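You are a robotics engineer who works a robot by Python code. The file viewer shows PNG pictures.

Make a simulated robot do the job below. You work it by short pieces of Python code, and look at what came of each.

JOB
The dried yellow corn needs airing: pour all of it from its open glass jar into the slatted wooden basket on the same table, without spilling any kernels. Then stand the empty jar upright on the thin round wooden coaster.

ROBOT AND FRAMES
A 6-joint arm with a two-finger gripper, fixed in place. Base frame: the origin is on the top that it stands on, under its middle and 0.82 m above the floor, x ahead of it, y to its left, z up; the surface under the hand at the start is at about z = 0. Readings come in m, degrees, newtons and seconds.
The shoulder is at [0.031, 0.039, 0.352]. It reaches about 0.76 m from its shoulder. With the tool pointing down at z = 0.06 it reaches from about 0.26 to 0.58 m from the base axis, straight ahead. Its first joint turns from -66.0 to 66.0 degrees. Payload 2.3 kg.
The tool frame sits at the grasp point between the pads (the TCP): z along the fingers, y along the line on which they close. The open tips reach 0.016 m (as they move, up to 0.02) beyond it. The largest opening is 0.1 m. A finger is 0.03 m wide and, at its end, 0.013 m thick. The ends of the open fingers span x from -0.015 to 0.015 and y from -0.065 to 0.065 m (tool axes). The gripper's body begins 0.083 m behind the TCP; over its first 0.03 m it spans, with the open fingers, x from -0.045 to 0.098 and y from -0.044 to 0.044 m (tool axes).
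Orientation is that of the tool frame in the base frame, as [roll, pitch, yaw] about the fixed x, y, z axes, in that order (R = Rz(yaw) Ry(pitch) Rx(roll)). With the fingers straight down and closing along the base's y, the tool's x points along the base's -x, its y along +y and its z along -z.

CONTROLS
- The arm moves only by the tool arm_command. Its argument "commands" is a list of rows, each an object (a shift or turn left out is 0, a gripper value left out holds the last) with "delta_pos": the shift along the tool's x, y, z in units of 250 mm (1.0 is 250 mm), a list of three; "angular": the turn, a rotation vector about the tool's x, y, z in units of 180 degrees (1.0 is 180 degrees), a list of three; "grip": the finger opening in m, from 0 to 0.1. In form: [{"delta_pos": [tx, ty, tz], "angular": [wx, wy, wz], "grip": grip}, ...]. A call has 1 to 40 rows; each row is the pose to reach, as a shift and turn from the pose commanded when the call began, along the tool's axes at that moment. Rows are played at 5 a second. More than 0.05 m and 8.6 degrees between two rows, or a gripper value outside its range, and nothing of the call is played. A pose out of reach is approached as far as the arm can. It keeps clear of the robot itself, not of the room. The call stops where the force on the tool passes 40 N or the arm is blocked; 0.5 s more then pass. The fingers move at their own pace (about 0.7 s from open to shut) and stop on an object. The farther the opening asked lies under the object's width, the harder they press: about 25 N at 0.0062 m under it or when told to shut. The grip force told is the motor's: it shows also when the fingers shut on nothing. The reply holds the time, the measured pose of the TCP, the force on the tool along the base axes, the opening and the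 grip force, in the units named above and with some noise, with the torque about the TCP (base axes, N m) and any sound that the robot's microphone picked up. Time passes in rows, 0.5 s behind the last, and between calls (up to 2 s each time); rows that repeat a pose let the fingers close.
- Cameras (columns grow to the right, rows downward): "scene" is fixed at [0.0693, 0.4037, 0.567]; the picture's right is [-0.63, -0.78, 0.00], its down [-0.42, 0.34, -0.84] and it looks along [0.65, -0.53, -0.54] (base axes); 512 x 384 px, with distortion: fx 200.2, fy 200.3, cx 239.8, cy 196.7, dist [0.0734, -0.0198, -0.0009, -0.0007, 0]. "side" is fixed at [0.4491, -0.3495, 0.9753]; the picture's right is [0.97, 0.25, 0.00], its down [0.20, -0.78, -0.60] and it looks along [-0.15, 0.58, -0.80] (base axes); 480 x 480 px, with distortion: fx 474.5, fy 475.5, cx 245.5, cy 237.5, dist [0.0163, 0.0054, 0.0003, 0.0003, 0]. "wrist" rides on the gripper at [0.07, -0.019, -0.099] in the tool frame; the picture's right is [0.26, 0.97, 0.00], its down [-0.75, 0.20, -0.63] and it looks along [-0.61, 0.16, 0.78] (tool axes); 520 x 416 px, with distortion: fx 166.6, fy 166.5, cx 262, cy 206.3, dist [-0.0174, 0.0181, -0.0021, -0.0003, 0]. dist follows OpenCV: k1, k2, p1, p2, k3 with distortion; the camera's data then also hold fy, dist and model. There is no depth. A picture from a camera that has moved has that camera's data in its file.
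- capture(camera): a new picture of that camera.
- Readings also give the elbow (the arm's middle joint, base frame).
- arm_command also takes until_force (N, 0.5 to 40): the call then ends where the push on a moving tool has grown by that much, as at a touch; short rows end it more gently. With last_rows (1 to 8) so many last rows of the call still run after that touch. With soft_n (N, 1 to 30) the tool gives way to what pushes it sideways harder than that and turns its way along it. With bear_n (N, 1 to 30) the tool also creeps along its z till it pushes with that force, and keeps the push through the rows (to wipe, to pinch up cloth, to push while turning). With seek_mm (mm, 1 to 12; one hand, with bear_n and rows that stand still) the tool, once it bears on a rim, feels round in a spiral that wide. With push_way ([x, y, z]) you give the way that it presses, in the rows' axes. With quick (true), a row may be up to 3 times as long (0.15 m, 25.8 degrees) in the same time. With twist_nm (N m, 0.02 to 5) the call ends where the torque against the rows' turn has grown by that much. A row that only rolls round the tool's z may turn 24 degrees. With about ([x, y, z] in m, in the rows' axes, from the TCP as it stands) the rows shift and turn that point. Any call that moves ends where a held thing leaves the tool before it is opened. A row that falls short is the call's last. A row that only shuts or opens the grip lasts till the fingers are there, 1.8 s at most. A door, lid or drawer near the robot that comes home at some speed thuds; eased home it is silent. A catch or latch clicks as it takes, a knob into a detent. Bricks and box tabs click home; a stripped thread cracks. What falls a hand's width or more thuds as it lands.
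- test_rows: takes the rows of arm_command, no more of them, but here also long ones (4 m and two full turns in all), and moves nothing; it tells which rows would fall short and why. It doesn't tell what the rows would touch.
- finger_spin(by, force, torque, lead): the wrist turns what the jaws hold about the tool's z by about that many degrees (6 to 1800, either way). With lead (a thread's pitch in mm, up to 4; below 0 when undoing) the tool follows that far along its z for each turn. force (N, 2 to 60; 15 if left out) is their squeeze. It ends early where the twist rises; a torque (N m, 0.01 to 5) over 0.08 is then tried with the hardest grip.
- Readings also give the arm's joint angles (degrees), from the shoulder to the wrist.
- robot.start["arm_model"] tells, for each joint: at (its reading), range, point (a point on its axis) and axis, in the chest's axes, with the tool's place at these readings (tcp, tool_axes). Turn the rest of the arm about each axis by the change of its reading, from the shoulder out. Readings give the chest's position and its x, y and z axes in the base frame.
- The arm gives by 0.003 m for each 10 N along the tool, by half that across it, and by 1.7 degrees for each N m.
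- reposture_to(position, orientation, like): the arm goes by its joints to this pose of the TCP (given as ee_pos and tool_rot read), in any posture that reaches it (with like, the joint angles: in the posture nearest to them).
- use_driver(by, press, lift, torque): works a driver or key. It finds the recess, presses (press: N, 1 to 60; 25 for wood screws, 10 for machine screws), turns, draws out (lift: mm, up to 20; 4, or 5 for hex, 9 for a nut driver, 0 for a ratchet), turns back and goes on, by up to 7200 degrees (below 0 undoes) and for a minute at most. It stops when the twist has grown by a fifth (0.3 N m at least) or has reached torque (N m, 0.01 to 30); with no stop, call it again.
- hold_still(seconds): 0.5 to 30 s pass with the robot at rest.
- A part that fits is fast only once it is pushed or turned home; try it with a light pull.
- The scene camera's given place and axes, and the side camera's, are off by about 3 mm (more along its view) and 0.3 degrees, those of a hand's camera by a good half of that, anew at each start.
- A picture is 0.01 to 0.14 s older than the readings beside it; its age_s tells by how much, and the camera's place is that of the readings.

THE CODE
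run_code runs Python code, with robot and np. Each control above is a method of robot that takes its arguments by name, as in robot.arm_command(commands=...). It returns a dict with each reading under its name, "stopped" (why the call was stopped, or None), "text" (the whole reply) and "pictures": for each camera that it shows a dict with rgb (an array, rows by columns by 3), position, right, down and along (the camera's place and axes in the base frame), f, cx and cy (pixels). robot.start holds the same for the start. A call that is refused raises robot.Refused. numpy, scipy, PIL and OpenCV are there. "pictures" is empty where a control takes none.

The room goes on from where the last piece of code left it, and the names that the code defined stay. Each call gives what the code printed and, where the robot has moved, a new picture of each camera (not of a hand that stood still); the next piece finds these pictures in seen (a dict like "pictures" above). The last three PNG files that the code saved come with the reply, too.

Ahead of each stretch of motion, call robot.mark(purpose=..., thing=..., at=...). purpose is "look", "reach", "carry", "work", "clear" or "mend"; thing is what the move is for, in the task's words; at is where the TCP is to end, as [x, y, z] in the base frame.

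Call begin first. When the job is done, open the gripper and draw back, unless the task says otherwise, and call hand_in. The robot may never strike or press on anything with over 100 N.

Request:
begin()

```text
The code runs in /workdir/runs/start0.
time_s: 0.0
ee_pos: [0.2352, 0.2959, 0.432]
tool_rot: [-180.0, 0.0, -180.0]
contact_force: [0.2, -0.3, -0.7]
wrist_torque: [0.0, -0.02, 0.02]
finger_gap: 0.0999
grip_force: 0.0
joint angles: [-51.5, 11.2, 0.0, 83.0, 0.0, 85.7, 51.5]
elbow: [0.0809, 0.102, 0.6397]
chest position: [-0.0004, -0.0002, 0.3519]
chest axes: [[1.0, -0.0004, 0.0], [0.0004, 1.0, 0.0], [0.0, 0.0, 1.0]]
at 0 s; pictures: scene, wrist, side
```

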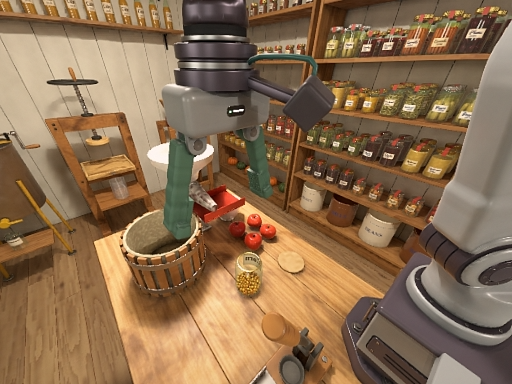

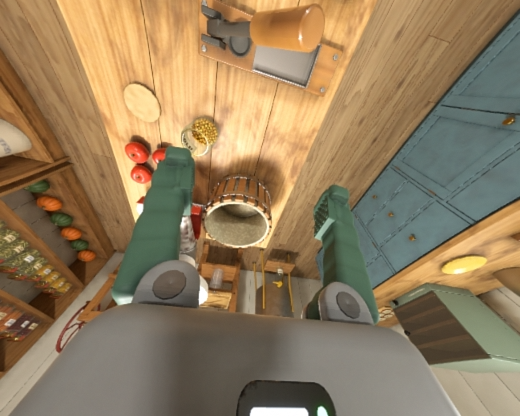

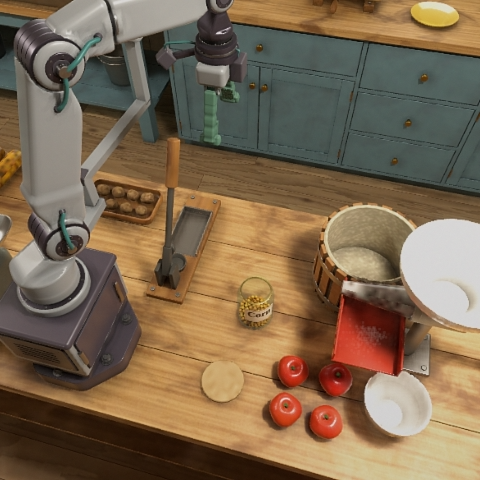

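```python
from PIL import Image
import cv2, json
s=robot.start
print(s.keys())
for k,v in s.items():
    if k not in('pictures','text'): print(k,v)
for c,p in s['pictures'].items():
    print(c,{k:v for k,v in p.items() if k!='rgb'})
def up(rgb,box,sc,name):
    x0,y0,x1,y1=box
    im=Image.fromarray(rgb[y0:y1,x0:x1]).resize(((x1-x0)*sc,(y1-y0)*sc),Image.BICUBIC)
    im.save(name)
up(s['pictures']['side']['rgb'],(180,180,480,460),4,'a.png')
up(s['pictures']['scene']['rgb'],(100,130,340,340),5,'b.png')
up(s['pictures']['wrist']['rgb'],(100,60,300,270),5,'c.png')
```

```text
dict_keys(['stopped', 'text', 'time_s', 'ee_pos', 'tool_rot', 'contact_force', 'wrist_torque', 'finger_gap', 'grip_force', 'joint angles', 'elbow', 'chest position', 'chest axes', 'pictures', 'arm_model'])
stopped None
time_s 0.0
ee_pos [0.2352, 0.2959, 0.432]
tool_rot [-180.0, 0.0, -180.0]
contact_force [0.2, -0.3, -0.7]
wrist_torque [0.0, -0.02, 0.02]
finger_gap 0.0999
grip_force 0.0
joint angles [-51.5, 11.2, 0.0, 83.0, 0.0, 85.7, 51.5]
elbow [0.0809, 0.102, 0.6397]
chest position [-0.0004, -0.0002, 0.3519]
chest axes [[1.0, -0.0004, 0.0], [0.0004, 1.0, 0.0], [0.0, 0.0, 1.0]]
arm_model {'at': [-51.53, 11.22, 0.0, 83.01, 0.02, 85.74, 51.54], 'range': [[-64.0, 64.0], [-84.0, 118.0], [0.0, 0.0], [2.0, 147.0], [-164.0, 164.0], [-115.0, 115.0], [-172.0, 172.0]], 'point': [[0.0, 0.0, -0.112], [0.0311, 0.0391, 0.0], [0.0419, 0.0527, 0.0874], [0.083, 0.1044, 0.2863], [0.1324, 0.1666, 0.3065], [0.2349, 0.2957, 0.2943], [0.2349, 0.2957, 0.2313]], 'axis': [[0.0, 0.0, -1.0], [-0.7829, 0.6221, 0.0], [0.0, 0.0, 0.0], [-0.7829, 0.6221, 0.0], [0.6204, 0.7808, -0.0739], [-0.7829, 0.6221, 0.0003], [0.0001, 0.0005, -1.0]], 'slides': [False, False, False, False, False, False, False], 'tcp': [0.2349, 0.2958, 0.0813], 'tool_axes':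 [[-1.0, 0.0002, -0.0001], [0.0002, 1.0, 0.0005], [0.0001, 0.0005, -1.0]]}
scene {'position': array([0.0693, 0.4037, 0.567 ]), 'right': array([-0.6312, -0.7756,  0.    ]), 'down': array([-0.4223,  0.3437, -0.8388]), 'along': array([ 0.6506, -0.5295, -0.5445]), 'f': 200.2, 'cx': 239.8, 'cy': 196.7, 'fy': 200.3, 'dist': array([ 0.0734, -0.0198, -0.0009, -0.0007,  0.    ]), 'model': 'radial', 'age_s': 0.03}
wrist {'position': array([0.1653, 0.2776, 0.5321]), 'right': array([-2.568e-01,  9.664e-01,  9.000e-04]), 'down': array([0.7504, 0.1988, 0.6304]), 'along': array([ 0.6091,  0.1626, -0.7762]), 'f': 166.6, 'cx': 262.0, 'cy': 206.3, 'fy': 166.5, 'dist': array([-0.0174,  0.0181, -0.0021, -0.0003,  0.    ]), 'model': 'radial', 'age_s': 0.027}
side {'position': array([ 0.4491, -0.3495,  0.9753]), 'right': array([0.9675, 0.253 , 0.    ]), 'down': array([ 0.2033, -0.7772, -0.5955]), 'along': array([-0.1507,  0.5761, -0.8034]), 'f': 474.5, 'cx': 245.5, 'cy': 237.5, 'fy': 475.5, 'dist': array([0.0163, 0.0054, 0.0003, 0.0003, 0.    ]), 'model': 'radial', 'age_s': 0.042}
at 0 s; pictures: a.png, b.png, c.png
```

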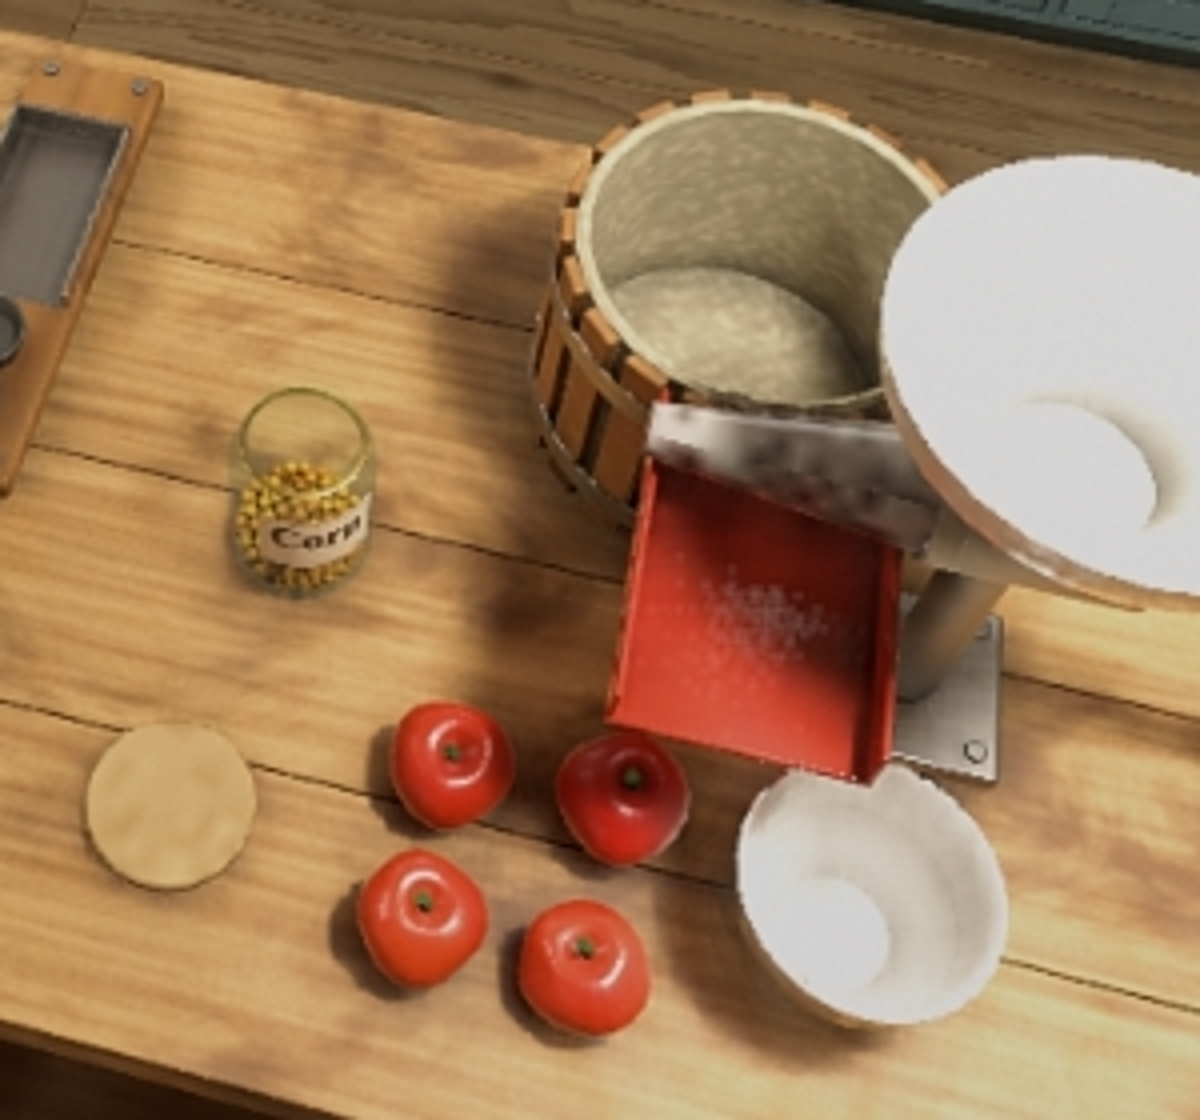

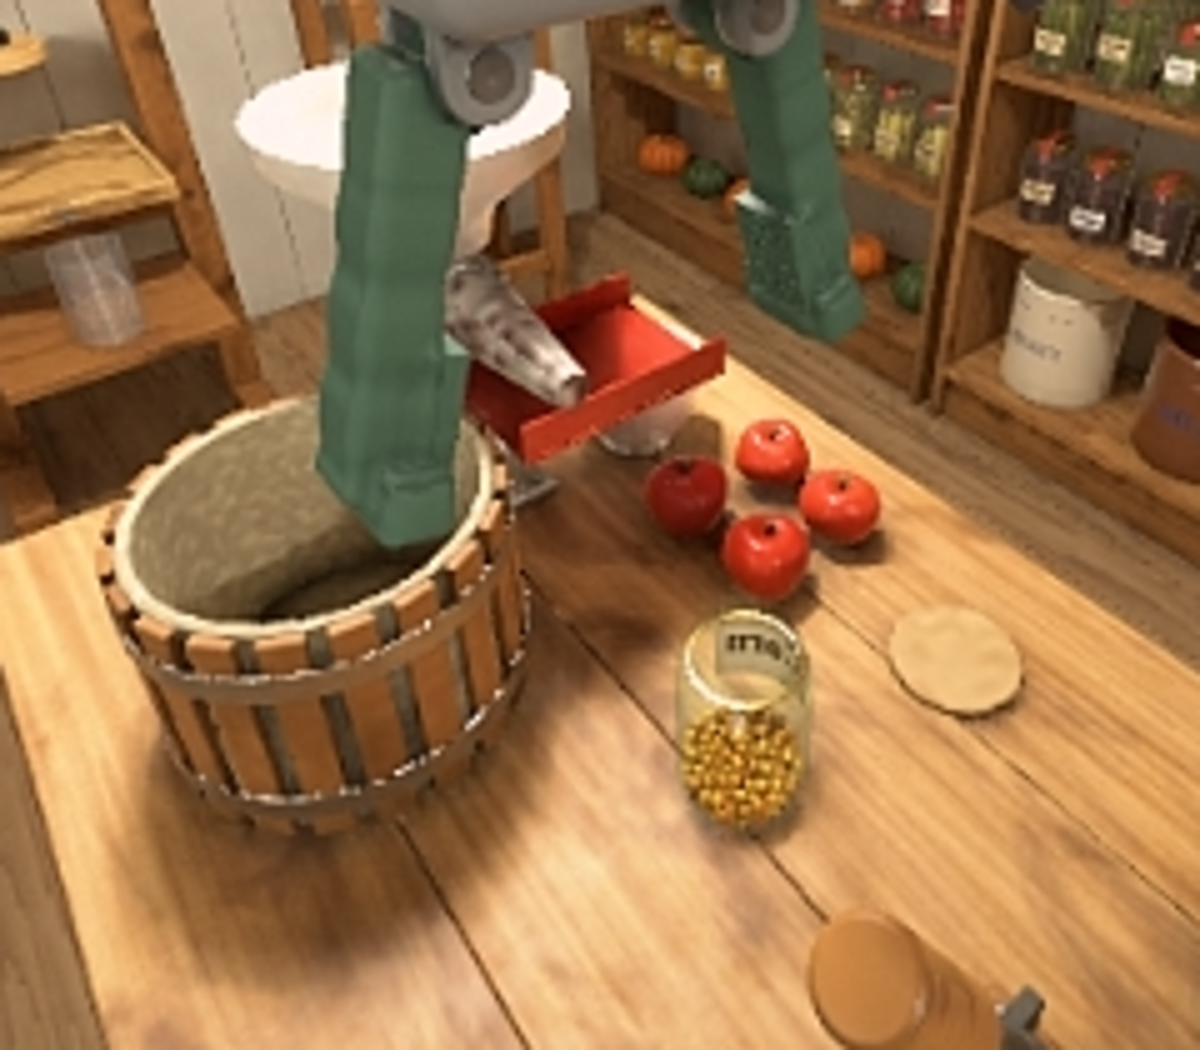

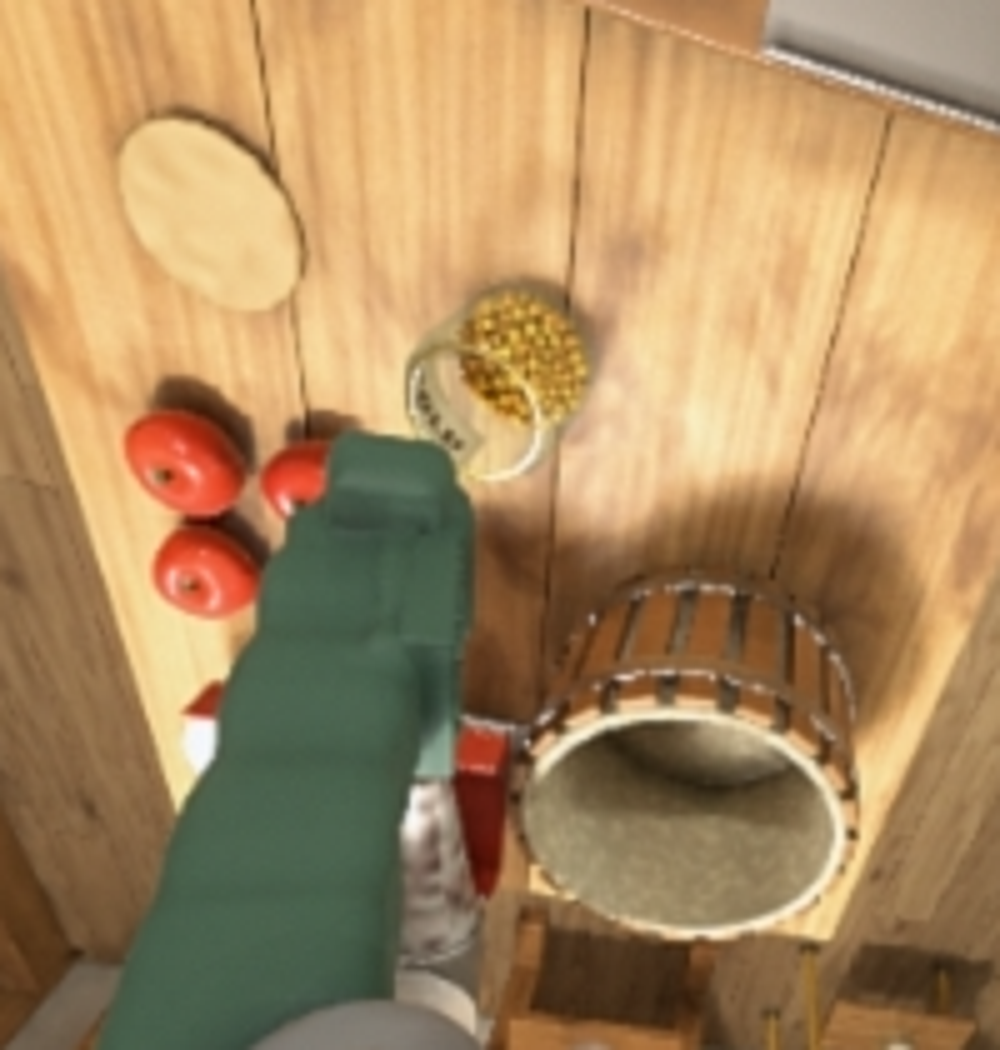

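```python
from scipy.spatial.transform import Rotation as Rot
from scipy.optimize import least_squares
def K(p): return np.array([[p['f'],0,p['cx']],[0,p['fy'],p['cy']],[0,0,1.]])
def RC(p): return np.array([p['right'],p['down'],p['along']])
def proj(p,X):
    X=np.atleast_2d(np.array(X,float)); Y=(X-p['position'])@RC(p).T
    uv,_=cv2.projectPoints(Y,np.zeros(3),np.zeros(3),K(p),np.array(p['dist'],float))
    return uv.reshape(-1,2)
def ray(p,uv):
    n=cv2.undistortPointsIter(np.array(uv,float).reshape(-1,1,2),K(p),np.array(p['dist'],float),None,None,(3,100,1e-9)).reshape(-1,2)
    d=np.c_[n,np.ones(len(n))]@RC(p); return d/np.linalg.norm(d,axis=1)[:,None]
def onz(p,uv,z):
    d=ray(p,uv); t=(z-p['position'][2])/d[:,2]; return p['position']+t[:,None]*d
def tri(obs):
    A=np.zeros((3,3));b=np.zeros(3)
    for p,uv in obs:
        d=ray(p,uv)[0];M=np.eye(3)-np.outer(d,d);A+=M;b+=M@p['position']
    X=np.linalg.solve(A,b)
    return X,[np.round(proj(p,X)[0]-uv,1) for p,uv in obs]
def avg(cam,n=8):
    ps=[robot.capture(camera=cam)['pictures'][cam] for _ in range(n)]
    p=dict(ps[-1]); p['rgb']=np.mean([q['rgb'] for q in ps],0).round().astype(np.uint8); return p
P0={c:avg(c) for c in('scene','side','wrist')}
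SC,SI,WR=P0['scene'],P0['side'],P0['wrist']
def a(u,v): return np.array([180+u/4-.5,180+v/4-.5])
def b(u,v): return np.array([100+u/5-.5,130+v/5-.5])
def c(u,v): return np.array([100+u/5-.5,60+v/5-.5])
print('coaster',tri([(SI,a(171,805)),(SC,b(955,658)),(WR,c(210,212))]))
print('jar top',tri([(SI,a(304,442)),(SC,b(745,660)),(WR,c(477,412))]))
print('basket top',tri([(SI,a(768,250)),(SC,b(303,518)),(WR,c(682,824))]))
print('apple1',tri([(SI,a(452,752)),(SC,b(768,525))]))
print('apple2',tri([(SI,a(423,902)),(SC,b(843,480)),(WR,c(160,476))]))
print('tray corner near',tri([(SI,a(608,715)),(SC,b(724,340))]))
up(SI['rgb'],(120,120,260,320),6,'a.png')
up(SC['rgb'],(230,290,350,384),8,'b.png')
up(WR['rgb'],(180,0,360,110),6,'c.png')
```

```text
coaster (array([ 0.31468273, -0.02193693,  0.00331703]), [array([ 0.6, -0.4]), array([0.5, 0.8]), array([-0.6,  0.6])])
jar top (array([0.34266123, 0.14837534, 0.10563568]), [array([ 0.9, -0.6]), array([0.4, 0.9]), array([-0.9,  0.1])])
basket top (array([0.56085105, 0.30038859, 0.149304  ]), [array([ 0.8, -0.1]), array([ 2.2, -0.3]), array([1.6, 0.4])])
apple1 (array([0.45273915, 0.02442869, 0.05294056]), [array([ 1.8, -0.7]), array([1. , 0.4])])
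apple2 (array([ 0.45320366, -0.05125886,  0.05105433]), [array([ 1.6, -0.8]), array([0.5, 0.9]), array([-1.3,  0.1])])
tray corner near (array([0.51739572, 0.01127531, 0.17446257]), [array([ 3. , -1.5]), array([1.5, 0.6])])
at 0 s; pictures: a.png, b.png, c.png
```

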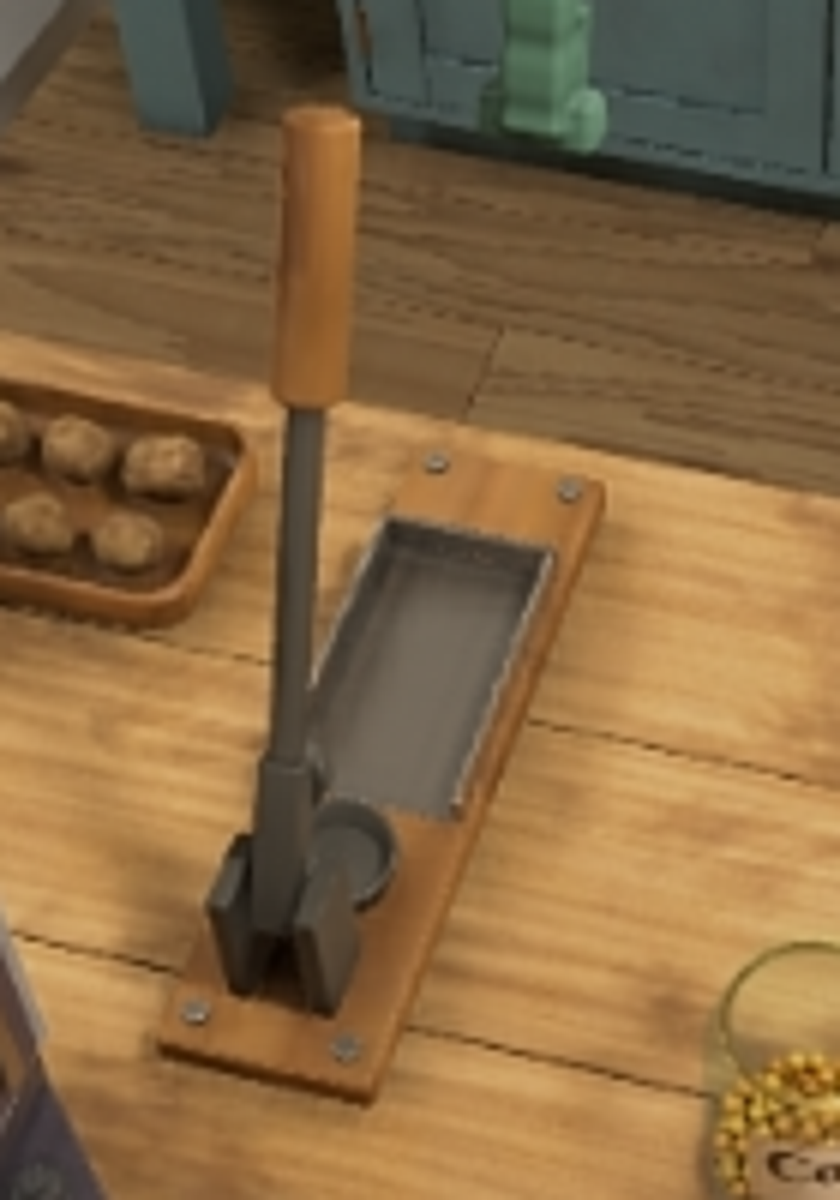

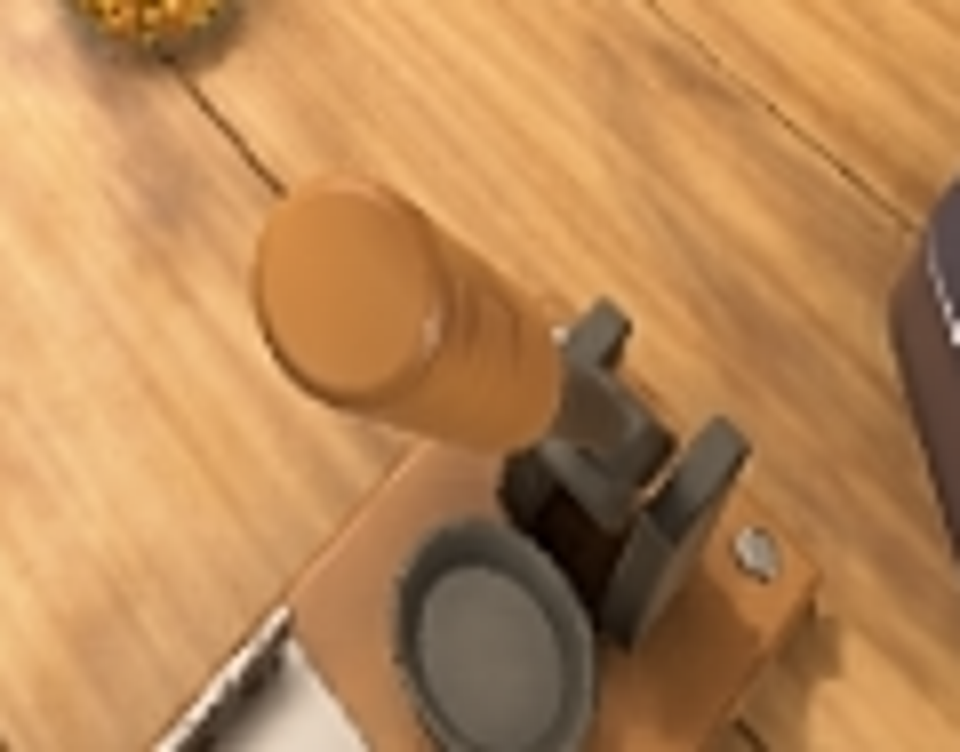

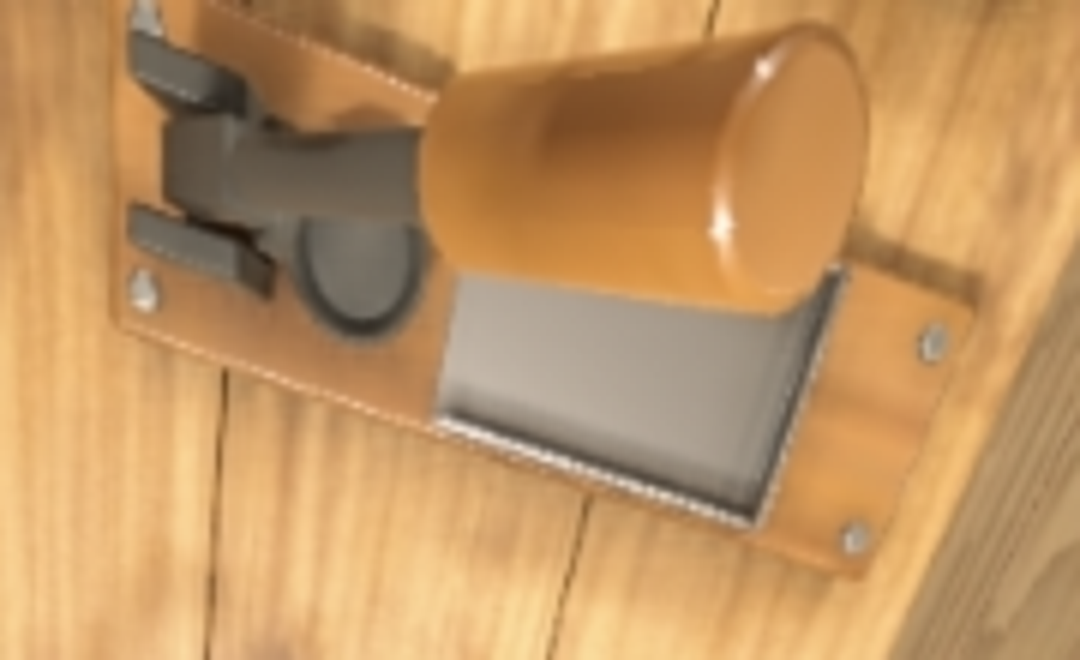

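```python
def a2(u,v): return np.array([120+u/6-.5,120+v/6-.5])
def b2(u,v): return np.array([230+u/8-.5,290+v/8-.5])
def c2(u,v): return np.array([180+u/6-.5,0+v/6-.5])
print('lever top',tri([(SI,a2(322,115)),(SC,b2(345,288)),(WR,c2(795,165))]))
print('lever base',tri([(SI,a2(285,930)),(WR,c2(190,165))]))
print('screw',tri([(SI,a2(568,490)),(WR,c2(853,538))]), tri([(SI,a2(346,1047)),(WR,c2(144,288))]),tri([(SI,a2(196,1012)),(SC,b2(755,552)),(WR,c2(146,18))]))
def circfit(obs,x0):
    def res(x):
        r=[]
        for p,uvs in obs:
            X=onz(p,uvs,x[2]); r+=list(np.hypot(X[:,0]-x[0],X[:,1]-x[1])-x[3])
        return np.array(r)
    o=least_squares(res,x0); return o.x.round(4),np.abs(o.fun).max().round(4)
print('basket rim (mid cream)',circfit([(SI,[a(585,235),a(640,135),a(740,105),a(850,128),a(925,190),a(610,310),a(680,378),a(780,402),a(860,396)]),
 (SC,[b(122,540),b(160,475),b(250,418),b(160,610),b(250,632),b(350,612),b(440,560),b(485,480)]),
 (WR,[c(522,810),c(560,745),c(660,713),c(780,750),c(842,835),c(800,910),c(700,935),c(580,890)])],[.56,.3,.15,.1]))
print('jar rim',circfit([(SI,[a(241,440),a(304,389),a(367,442),a(304,496)]),
 (SC,[b(686,655),b(745,612),b(803,662),b(745,708)]),
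 (WR,[c(412,385),c(450,346),c(540,425),c(495,477)])],[.34,.15,.1,.03]))
print('hopper',circfit([(SI,[a(882,350),a(940,200),a(1090,157),a(1195,177),a(950,500),a(1060,575),a(1195,595)]),
 (SC,[b(236,125),b(280,82),b(330,67),b(535,70),b(570,100),b(530,135),b(300,168),b(480,155)])],[.7,.1,.35,.1]))
print('coaster',circfit([(SI,[a(87,805),a(171,724),a(256,800),a(171,888)]),
 (SC,[b(890,650),b(945,605),b(1021,665),b(965,713)]),
 (WR,[c(120,170),c(175,117),c(300,255),c(250,309)])],[.31,-.02,.005,.04]))
print('spout tip',tri([(SI,a(652,428)),(SC,b(572,390))]))
print('tray corner far',tri([(SI,a(665,392)),(SC,b(521,425))]))
up(SI['rgb'],(225,265,290,340),14,'a.png')
up(SC['rgb'],(222,240,280,305),16,'b.png')
up(WR['rgb'],(170,105,230,165),16,'c.png')
```

```text
lever top (array([0.12960371, 0.30919077, 0.33596544]), [array([ 0.5, -0.3]), array([0.8, 1. ]), array([-1. ,  0.2])])
lever base (array([0.12865579, 0.16493176, 0.05266126]), [array([-0.1,  0. ]), array([0. , 0.2])])
screw (array([0.15968822, 0.43256993, 0.01842357]), [array([ 0.5, -0.1]), array([-0. , -0.7])]) (array([0.15944525, 0.14107933, 0.01775772]), [array([ 0.7, -0. ]), array([-0.3, -1. ])]) (array([0.0987222 , 0.14054887, 0.01981159]), [array([ 0.8, -0.2]), array([0.7, 1.1]), array([-0.8, -0.1])])
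basket rim (mid cream) (array([0.5614, 0.2964, 0.1601, 0.0991]), np.float64(0.0088))
jar rim (array([0.3438, 0.1479, 0.1075, 0.0325]), np.float64(0.0036))
hopper (array([0.6938, 0.1429, 0.3291, 0.1071]), np.float64(0.01))
coaster (array([ 0.3165, -0.0213,  0.0055,  0.0438]), np.float64(0.0037))
spout tip (array([0.51168915, 0.14535426, 0.19708067]), [array([ 0.9, -0.6]), array([0.6, 0.3])])
tray corner far (array([0.51736691, 0.17850368, 0.18159947]), [array([ 1.6, -1.1]), array([1.1, 0.5])])
at 0 s; pictures: a.png, b.png, c.png
```

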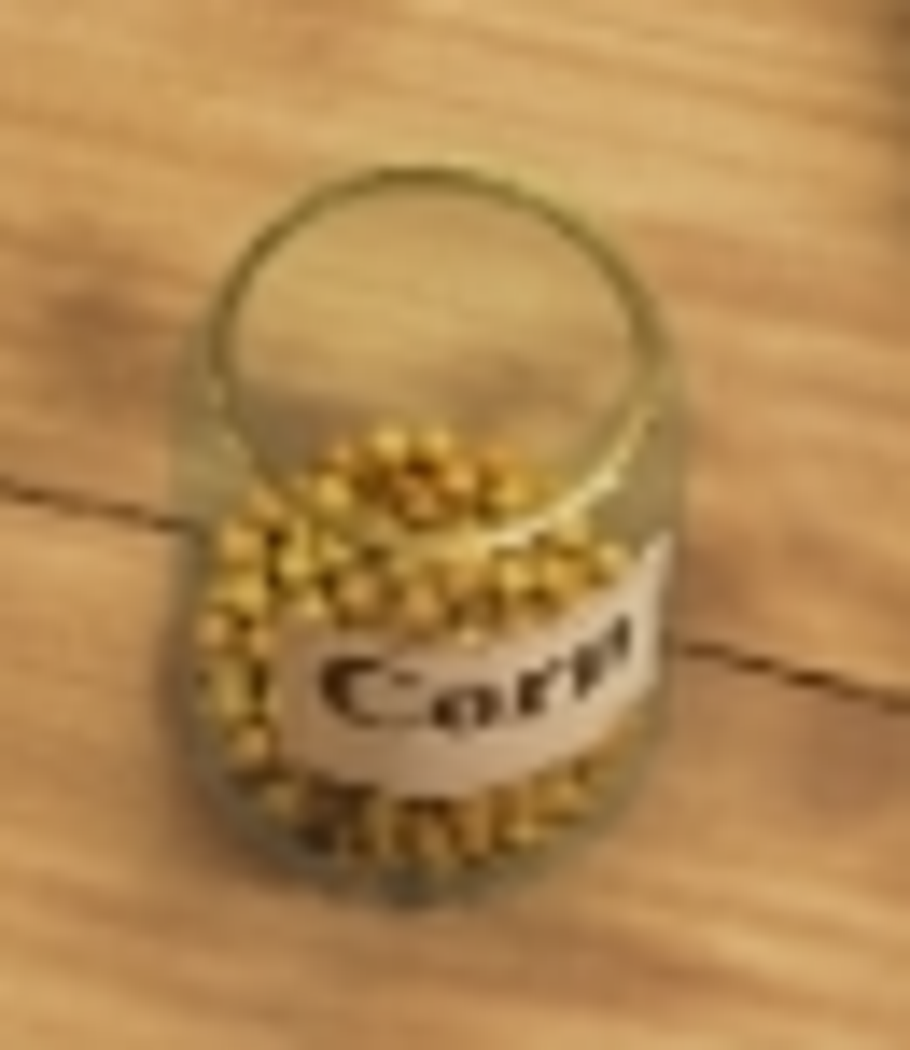

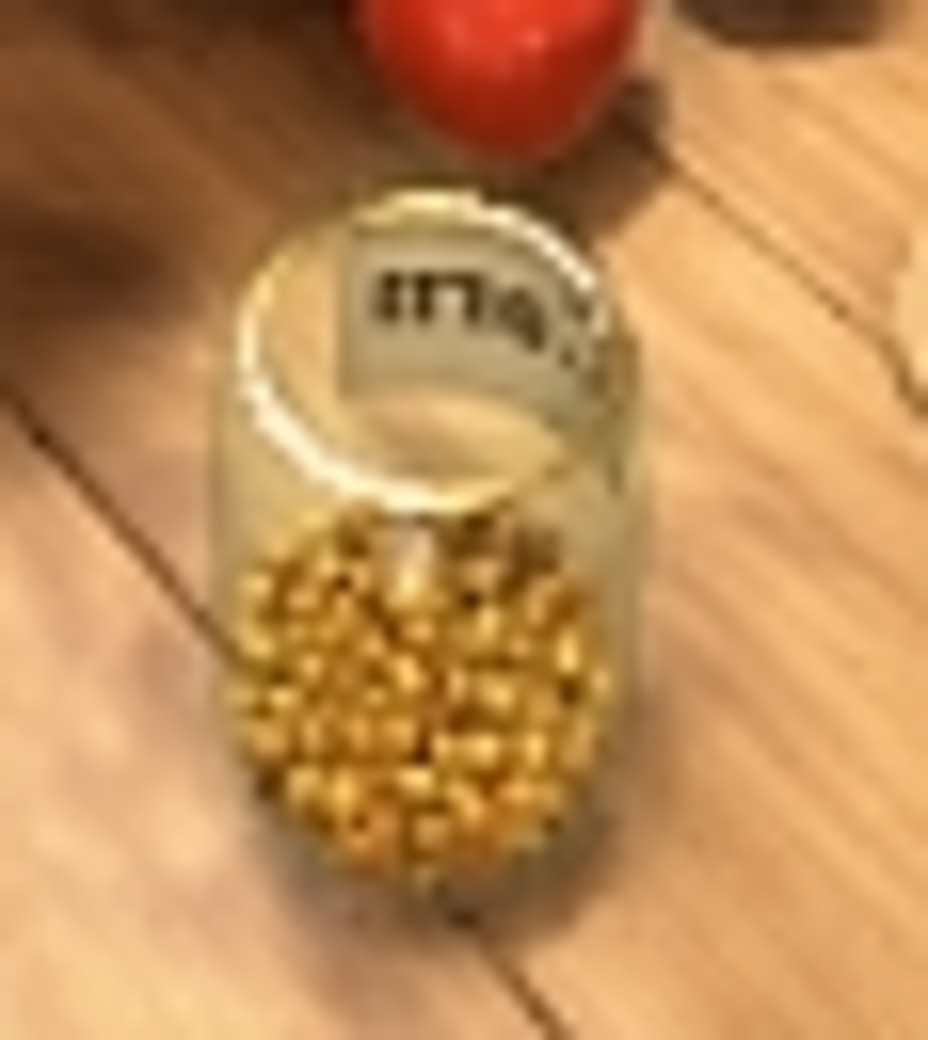

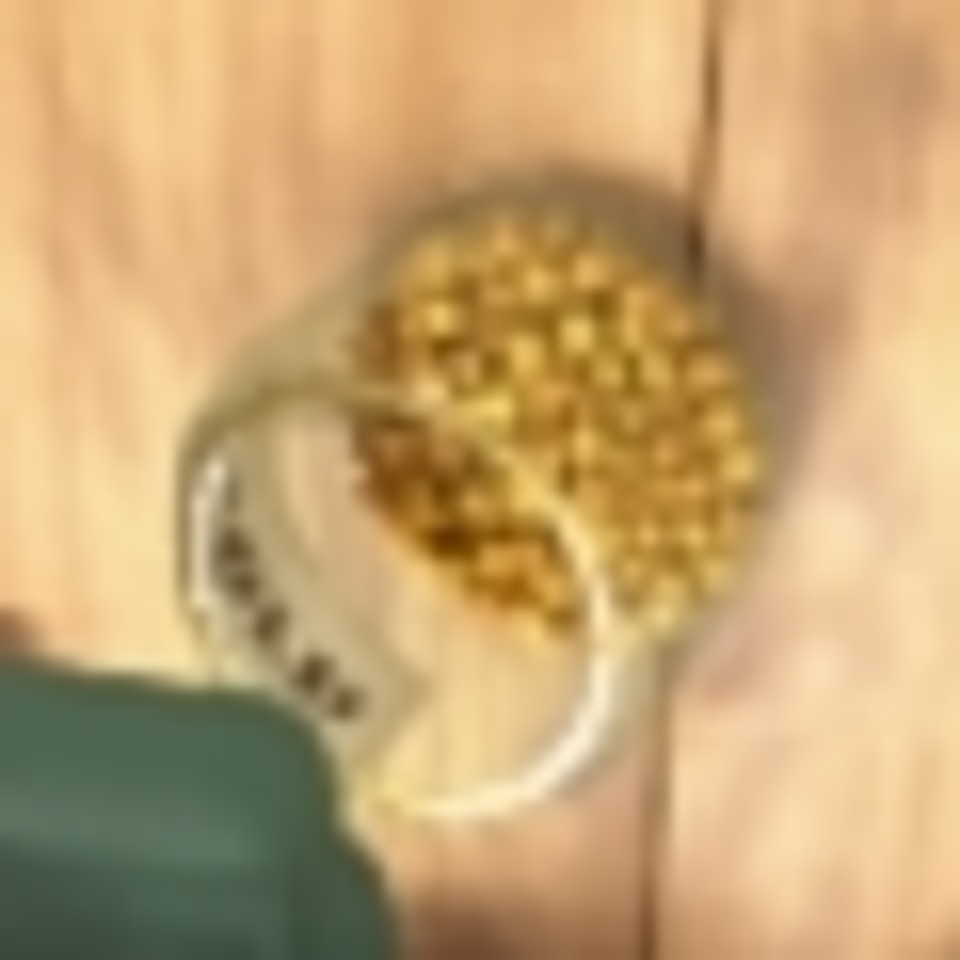

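```python
up(SC['rgb'],(150,0,350,210),5,'a.png')
up(SI['rgb'],(140,0,270,155),7,'b.png')
up(SI['rgb'],(0,0,240,400),3,'c.png')
```

```text
at 0 s; pictures: a.png, b.png, c.png
```

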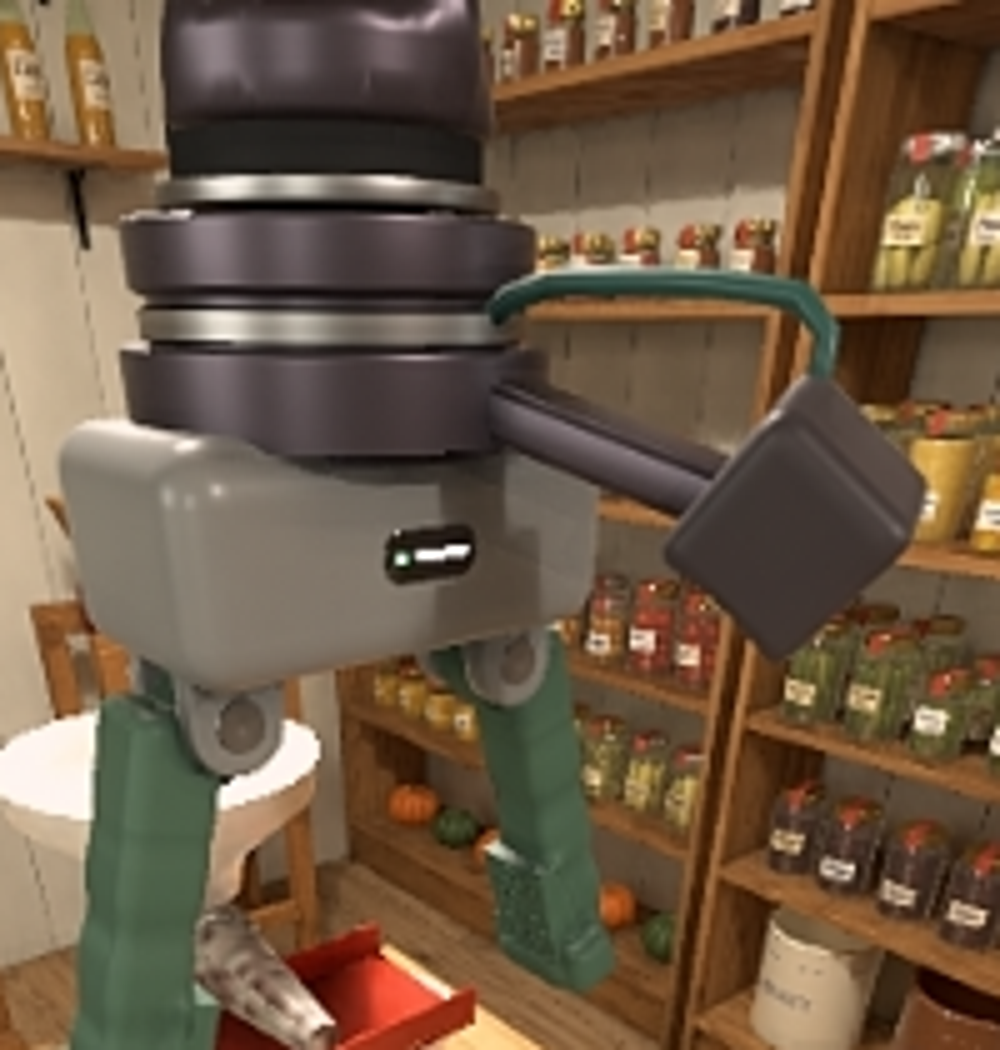

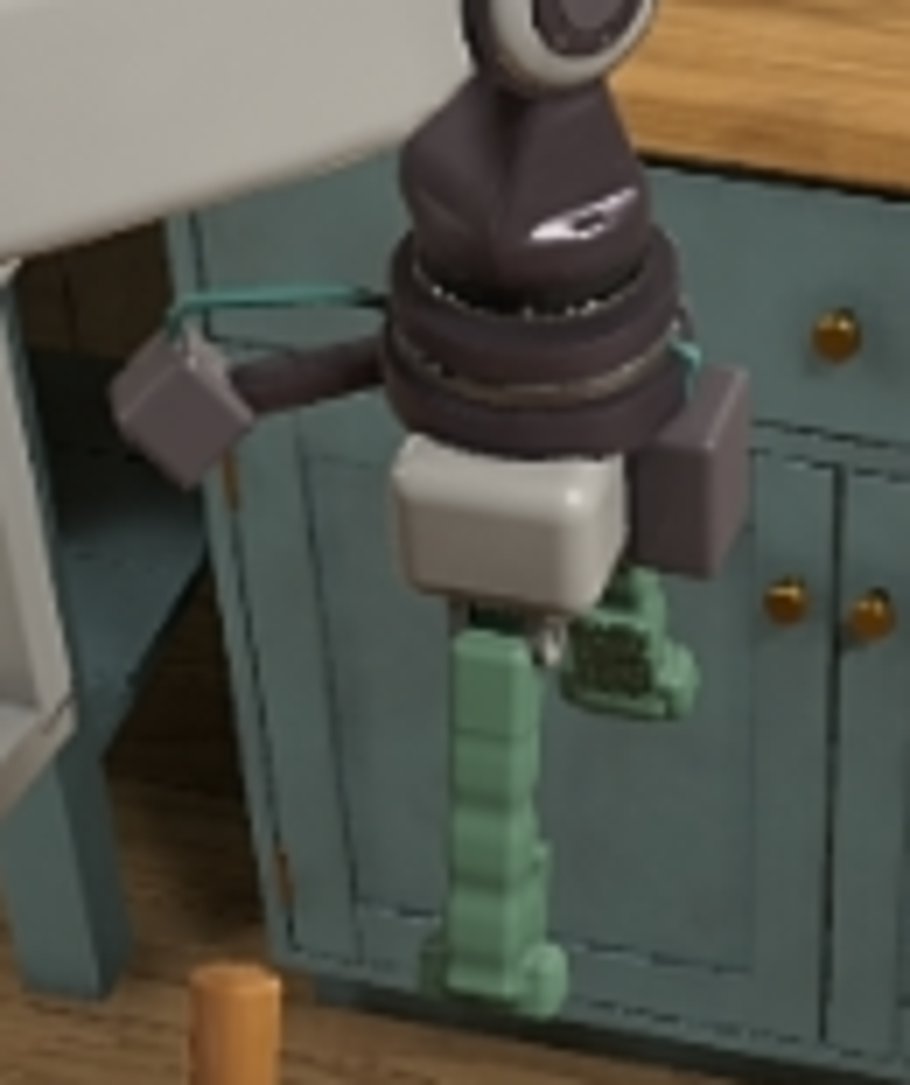

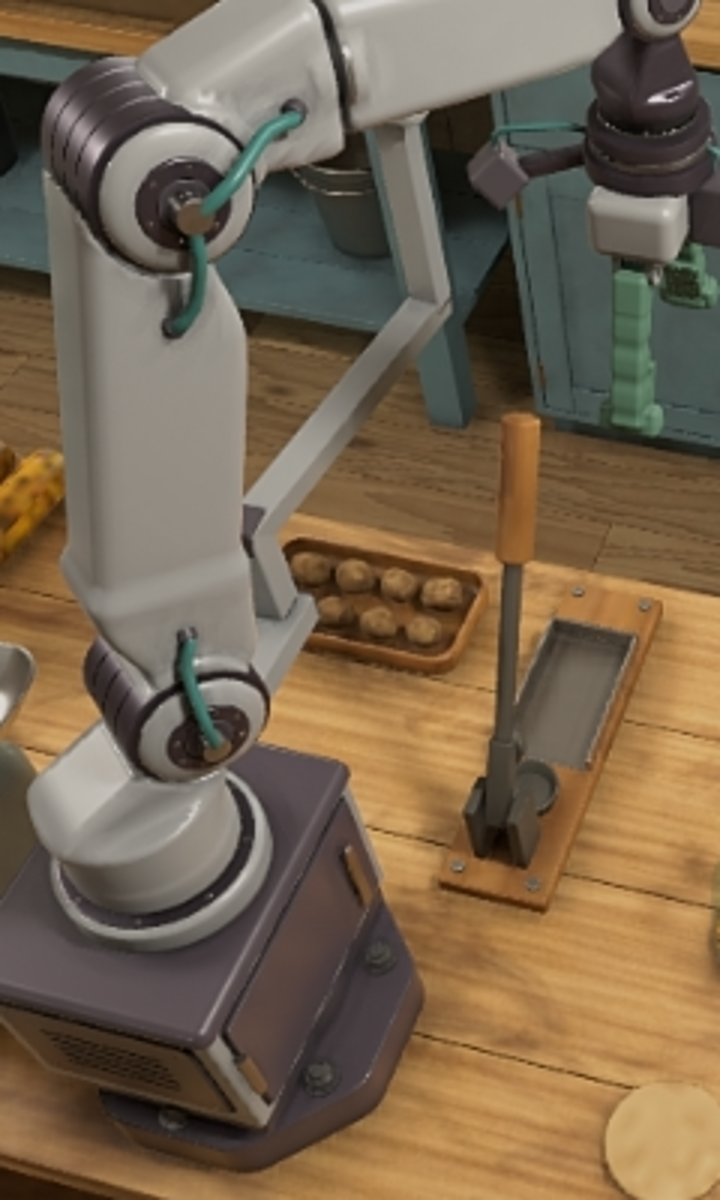

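```python
def a3(u,v): return np.array([150+u/5-.5,v/5-.5])
def b3(u,v): return np.array([140+u/7-.5,v/7-.5])
R0=Rot.from_euler('xyz',s['tool_rot'],degrees=True).as_matrix(); p0=np.array(s['ee_pos'])
def totool(X): return (np.array(X)-p0)@R0
# overlay a box about the camera
camR=RC(WR); camp=WR['position']
def overlay(p,box,sc,name,polys,col=(0,255,255)):
    x0,y0,x1,y1=box
    im=np.array(Image.fromarray(p['rgb'][y0:y1,x0:x1]).resize(((x1-x0)*sc,(y1-y0)*sc),Image.BICUBIC))
    for X in polys:
        uv=(proj(p,X)-[x0,y0]+.5)*sc
        if len(uv)==1: cv2.circle(im,tuple(int(v) for v in uv[0].round()),3,col,-1)
        else: cv2.polylines(im,[uv.round().astype(np.int32)],False,col,1,cv2.LINE_AA)
    Image.fromarray(im).save(name)
def boxedges(c,Rm,lo,hi):
    import itertools
    V=[np.array(v) for v in itertools.product(*zip(lo,hi))]
    E=[]
    for i in range(8):
        for j in range(i+1,8):
            if (V[i]!=V[j]).sum()==1: E.append(np.array([c+V[i]@Rm,c+V[j]@Rm]))
    return E
E=boxedges(camp,camR,[-.013,-.013,-.027],[.013,.013,-.002])
overlay(SC,(150,0,350,210),5,'a.png',E)
overlay(SI,(140,0,270,155),7,'b.png',E)
V=totool(np.vstack(E)); print(V.min(0),V.max(0)); print(np.unique(V.round(4),axis=0))
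print('cable',totool(tri([(SC,a3(828,335)),(SI,b3(175,315))])[0]))
print('box on -x', totool(onz(SI,[b3(708,575),b3(748,372)],0.53)))
am=s['arm_model']; chest=np.array(s['chest position'])
idx=[0,1,3,4,5,6]
JP=np.array(am['point'])[idx]+chest; JA=np.array(am['axis'])[idx]; JA/=np.linalg.norm(JA,axis=1)[:,None]
Q0=np.array(am['at'])[idx]; QR=np.array(am['range'])[idx]
TCP0=np.array(am['tcp'])+chest; TR0=np.array(am['tool_axes']).T
def fk(q,full=False):
    R=np.eye(3);t=np.zeros(3);pts=[]
    for i in range(6):
        pts.append(R@JP[i]+t)
        Ri=Rot.from_rotvec(JA[i]*np.radians(q[i]-Q0[i])).as_matrix()
        t=R@(JP[i]-Ri@JP[i])+t; R=R@Ri
    out=(R@TCP0+t,R@TR0)
    return out+(np.array(pts),) if full else out
def ik(p,R,q0):
    def res(q):
        pp,RR=fk(q); return np.r_[(pp-p)*5,Rot.from_matrix(RR@R.T).as_rotvec()]
    o=least_squares(res,q0,method='lm'); return o.x,np.abs(o.fun).max()
def toolR(az,pitch,roll=0):
    # tool z: azimuth az, pitch below horizontal; roll 0 = camera below
    az,pitch=np.radians([az,pitch])
    z=np.array([np.cos(az)*np.cos(pitch),np.sin(az)*np.cos(pitch),-np.sin(pitch)])
    y=np.array([-np.sin(az),np.cos(az),0]); x=np.cross(y,z)
    return np.c_[x,y,z]@Rot.from_euler('z',roll,degrees=True).as_matrix()
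JAR=np.array([.3438,.148,0]); BAS=np.array([.5614,.297,.16]); COA=np.array([.316,-.0215,.005])
for al in(25,30,35):
  for az in(23,45,60,75,90):
    for nm,P in(('jar',JAR),('coa',COA)):
        p=P+[0,0,.065]; q,e=ik(p,toolR(az,al),[-10,40,130,0,-90,0]); W=fk(q,True)[2][4]
        print(al,az,nm,q.round(0),round(e,4),'W',W.round(3))
```

```text
[ 0.0580246 -0.0378378 -0.1292643] [ 0.0994393 -0.0034776 -0.0934455]
[[ 0.058  -0.0286 -0.1098]
 [ 0.0647 -0.0035 -0.1099]
 [ 0.0733 -0.0327 -0.1292]
 [ 0.0775 -0.0338 -0.0934]
 [ 0.0799 -0.0075 -0.1293]
 [ 0.0842 -0.0086 -0.0935]
 [ 0.0928 -0.0378 -0.1129]
 [ 0.0994 -0.0127 -0.1129]]
cable [ 0.07640475 -0.02646793 -0.13269288]
box on -x [[-0.04766904 -0.0395695  -0.098     ]
 [-0.03663748  0.03765144 -0.098     ]]
25 23 jar [ -24.   88.  141.    1. -114.    0.] 0.0 W [0.166 0.073 0.155]
25 23 coa [ 35.  90. 143. -51. -97. -43.] 0.0 W [ 0.138 -0.097  0.16 ]
25 45 jar [ -3.  84. 137. -38. -97. -26.] 0.0 W [0.207 0.011 0.155]
25 45 coa [ 41.  80. 133. -73. -71. -34.] 0.0 W [ 0.18  -0.158  0.16 ]
25 60 jar [  4.  80. 130. -56. -80. -27.] 0.0 W [ 0.247 -0.019  0.155]
25 60 coa [ 41.  76. 123. -91. -63. -21.] 0.0 W [ 0.22  -0.189  0.16 ]
25 75 jar [  7.  77. 121. -75. -68. -19.] 0.0 W [ 0.294 -0.038  0.155]
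25 75 coa [  38.   75.  113. -110.  -62.   -8.] 0.0 W [ 0.266 -0.208  0.16 ]
25 90 jar [  7.  76. 110. -95. -64.  -6.] 0.0 W [ 0.344 -0.045  0.155]
25 90 coa [  34.   75.  102. -125.  -67.    3.] 0.0 W [ 0.316 -0.215  0.16 ]
30 23 jar [ -24.   84.  143.    1. -106.    0.] 0.0 W [0.174 0.076 0.172]
30 23 coa [ 33.  86. 146. -46. -94. -40.] 0.0 W [ 0.146 -0.094  0.177]
30 45 jar [ -5.  80. 139. -34. -92. -24.] 0.0 W [0.213 0.018 0.172]
30 45 coa [ 39.  76. 135. -69. -68. -34.] 0.0 W [ 0.186 -0.152  0.177]
30 60 jar [  3.  76. 132. -53. -75. -26.] 0.0 W [ 0.252 -0.012  0.172]
30 60 coa [ 39.  73. 126. -88. -59. -22.] 0.0 W [ 0.224 -0.181  0.177]
30 75 jar [  6.  73. 123. -72. -64. -18.] 0.0 W [ 0.296 -0.03   0.172]
30 75 coa [  37.   72.  116. -107.  -58.   -8.] 0.0 W [ 0.268 -0.2    0.177]
30 90 jar [  6.  73. 112. -93. -60.  -6.] 0.0 W [ 0.344 -0.036  0.172]
30 90 coa [  33.   72.  105. -124.  -61.    2.] 0.0 W [ 0.316 -0.206  0.177]
35 23 jar [-24.  79. 144.   0. -98.   0.] 0.0 W [0.183 0.08  0.187]
35 23 coa [ 30.  82. 148. -41. -90. -37.] 0.0 W [ 0.155 -0.09   0.192]
35 45 jar [ -6.  76. 140. -31. -85. -22.] 0.0 W [0.22  0.025 0.187]
35 45 coa [ 37.  73. 138. -64. -64. -34.] 0.0 W [ 0.193 -0.145  0.192]
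35 60 jar [  1.  72. 134. -49. -70. -24.] 0.0 W [ 0.257 -0.003  0.187]
35 60 coa [ 37.  70. 129. -84. -55. -22.] 0.0 W [ 0.229 -0.173  0.192]
35 75 jar [  4.  70. 125. -69. -59. -17.] 0.0 W [ 0.299 -0.021  0.187]
35 75 coa [  35.   68.  119. -105.  -53.   -9.] 0.0 W [ 0.271 -0.19   0.192]
35 90 jar [  4.  69. 115. -91. -55.  -5.] 0.0 W [ 0.344 -0.026  0.187]
35 90 coa [  32.   69.  109. -123.  -56.    2.] 0.0 W [ 0.316 -0.196  0.192]
at 0 s; pictures: a.png, b.png
```

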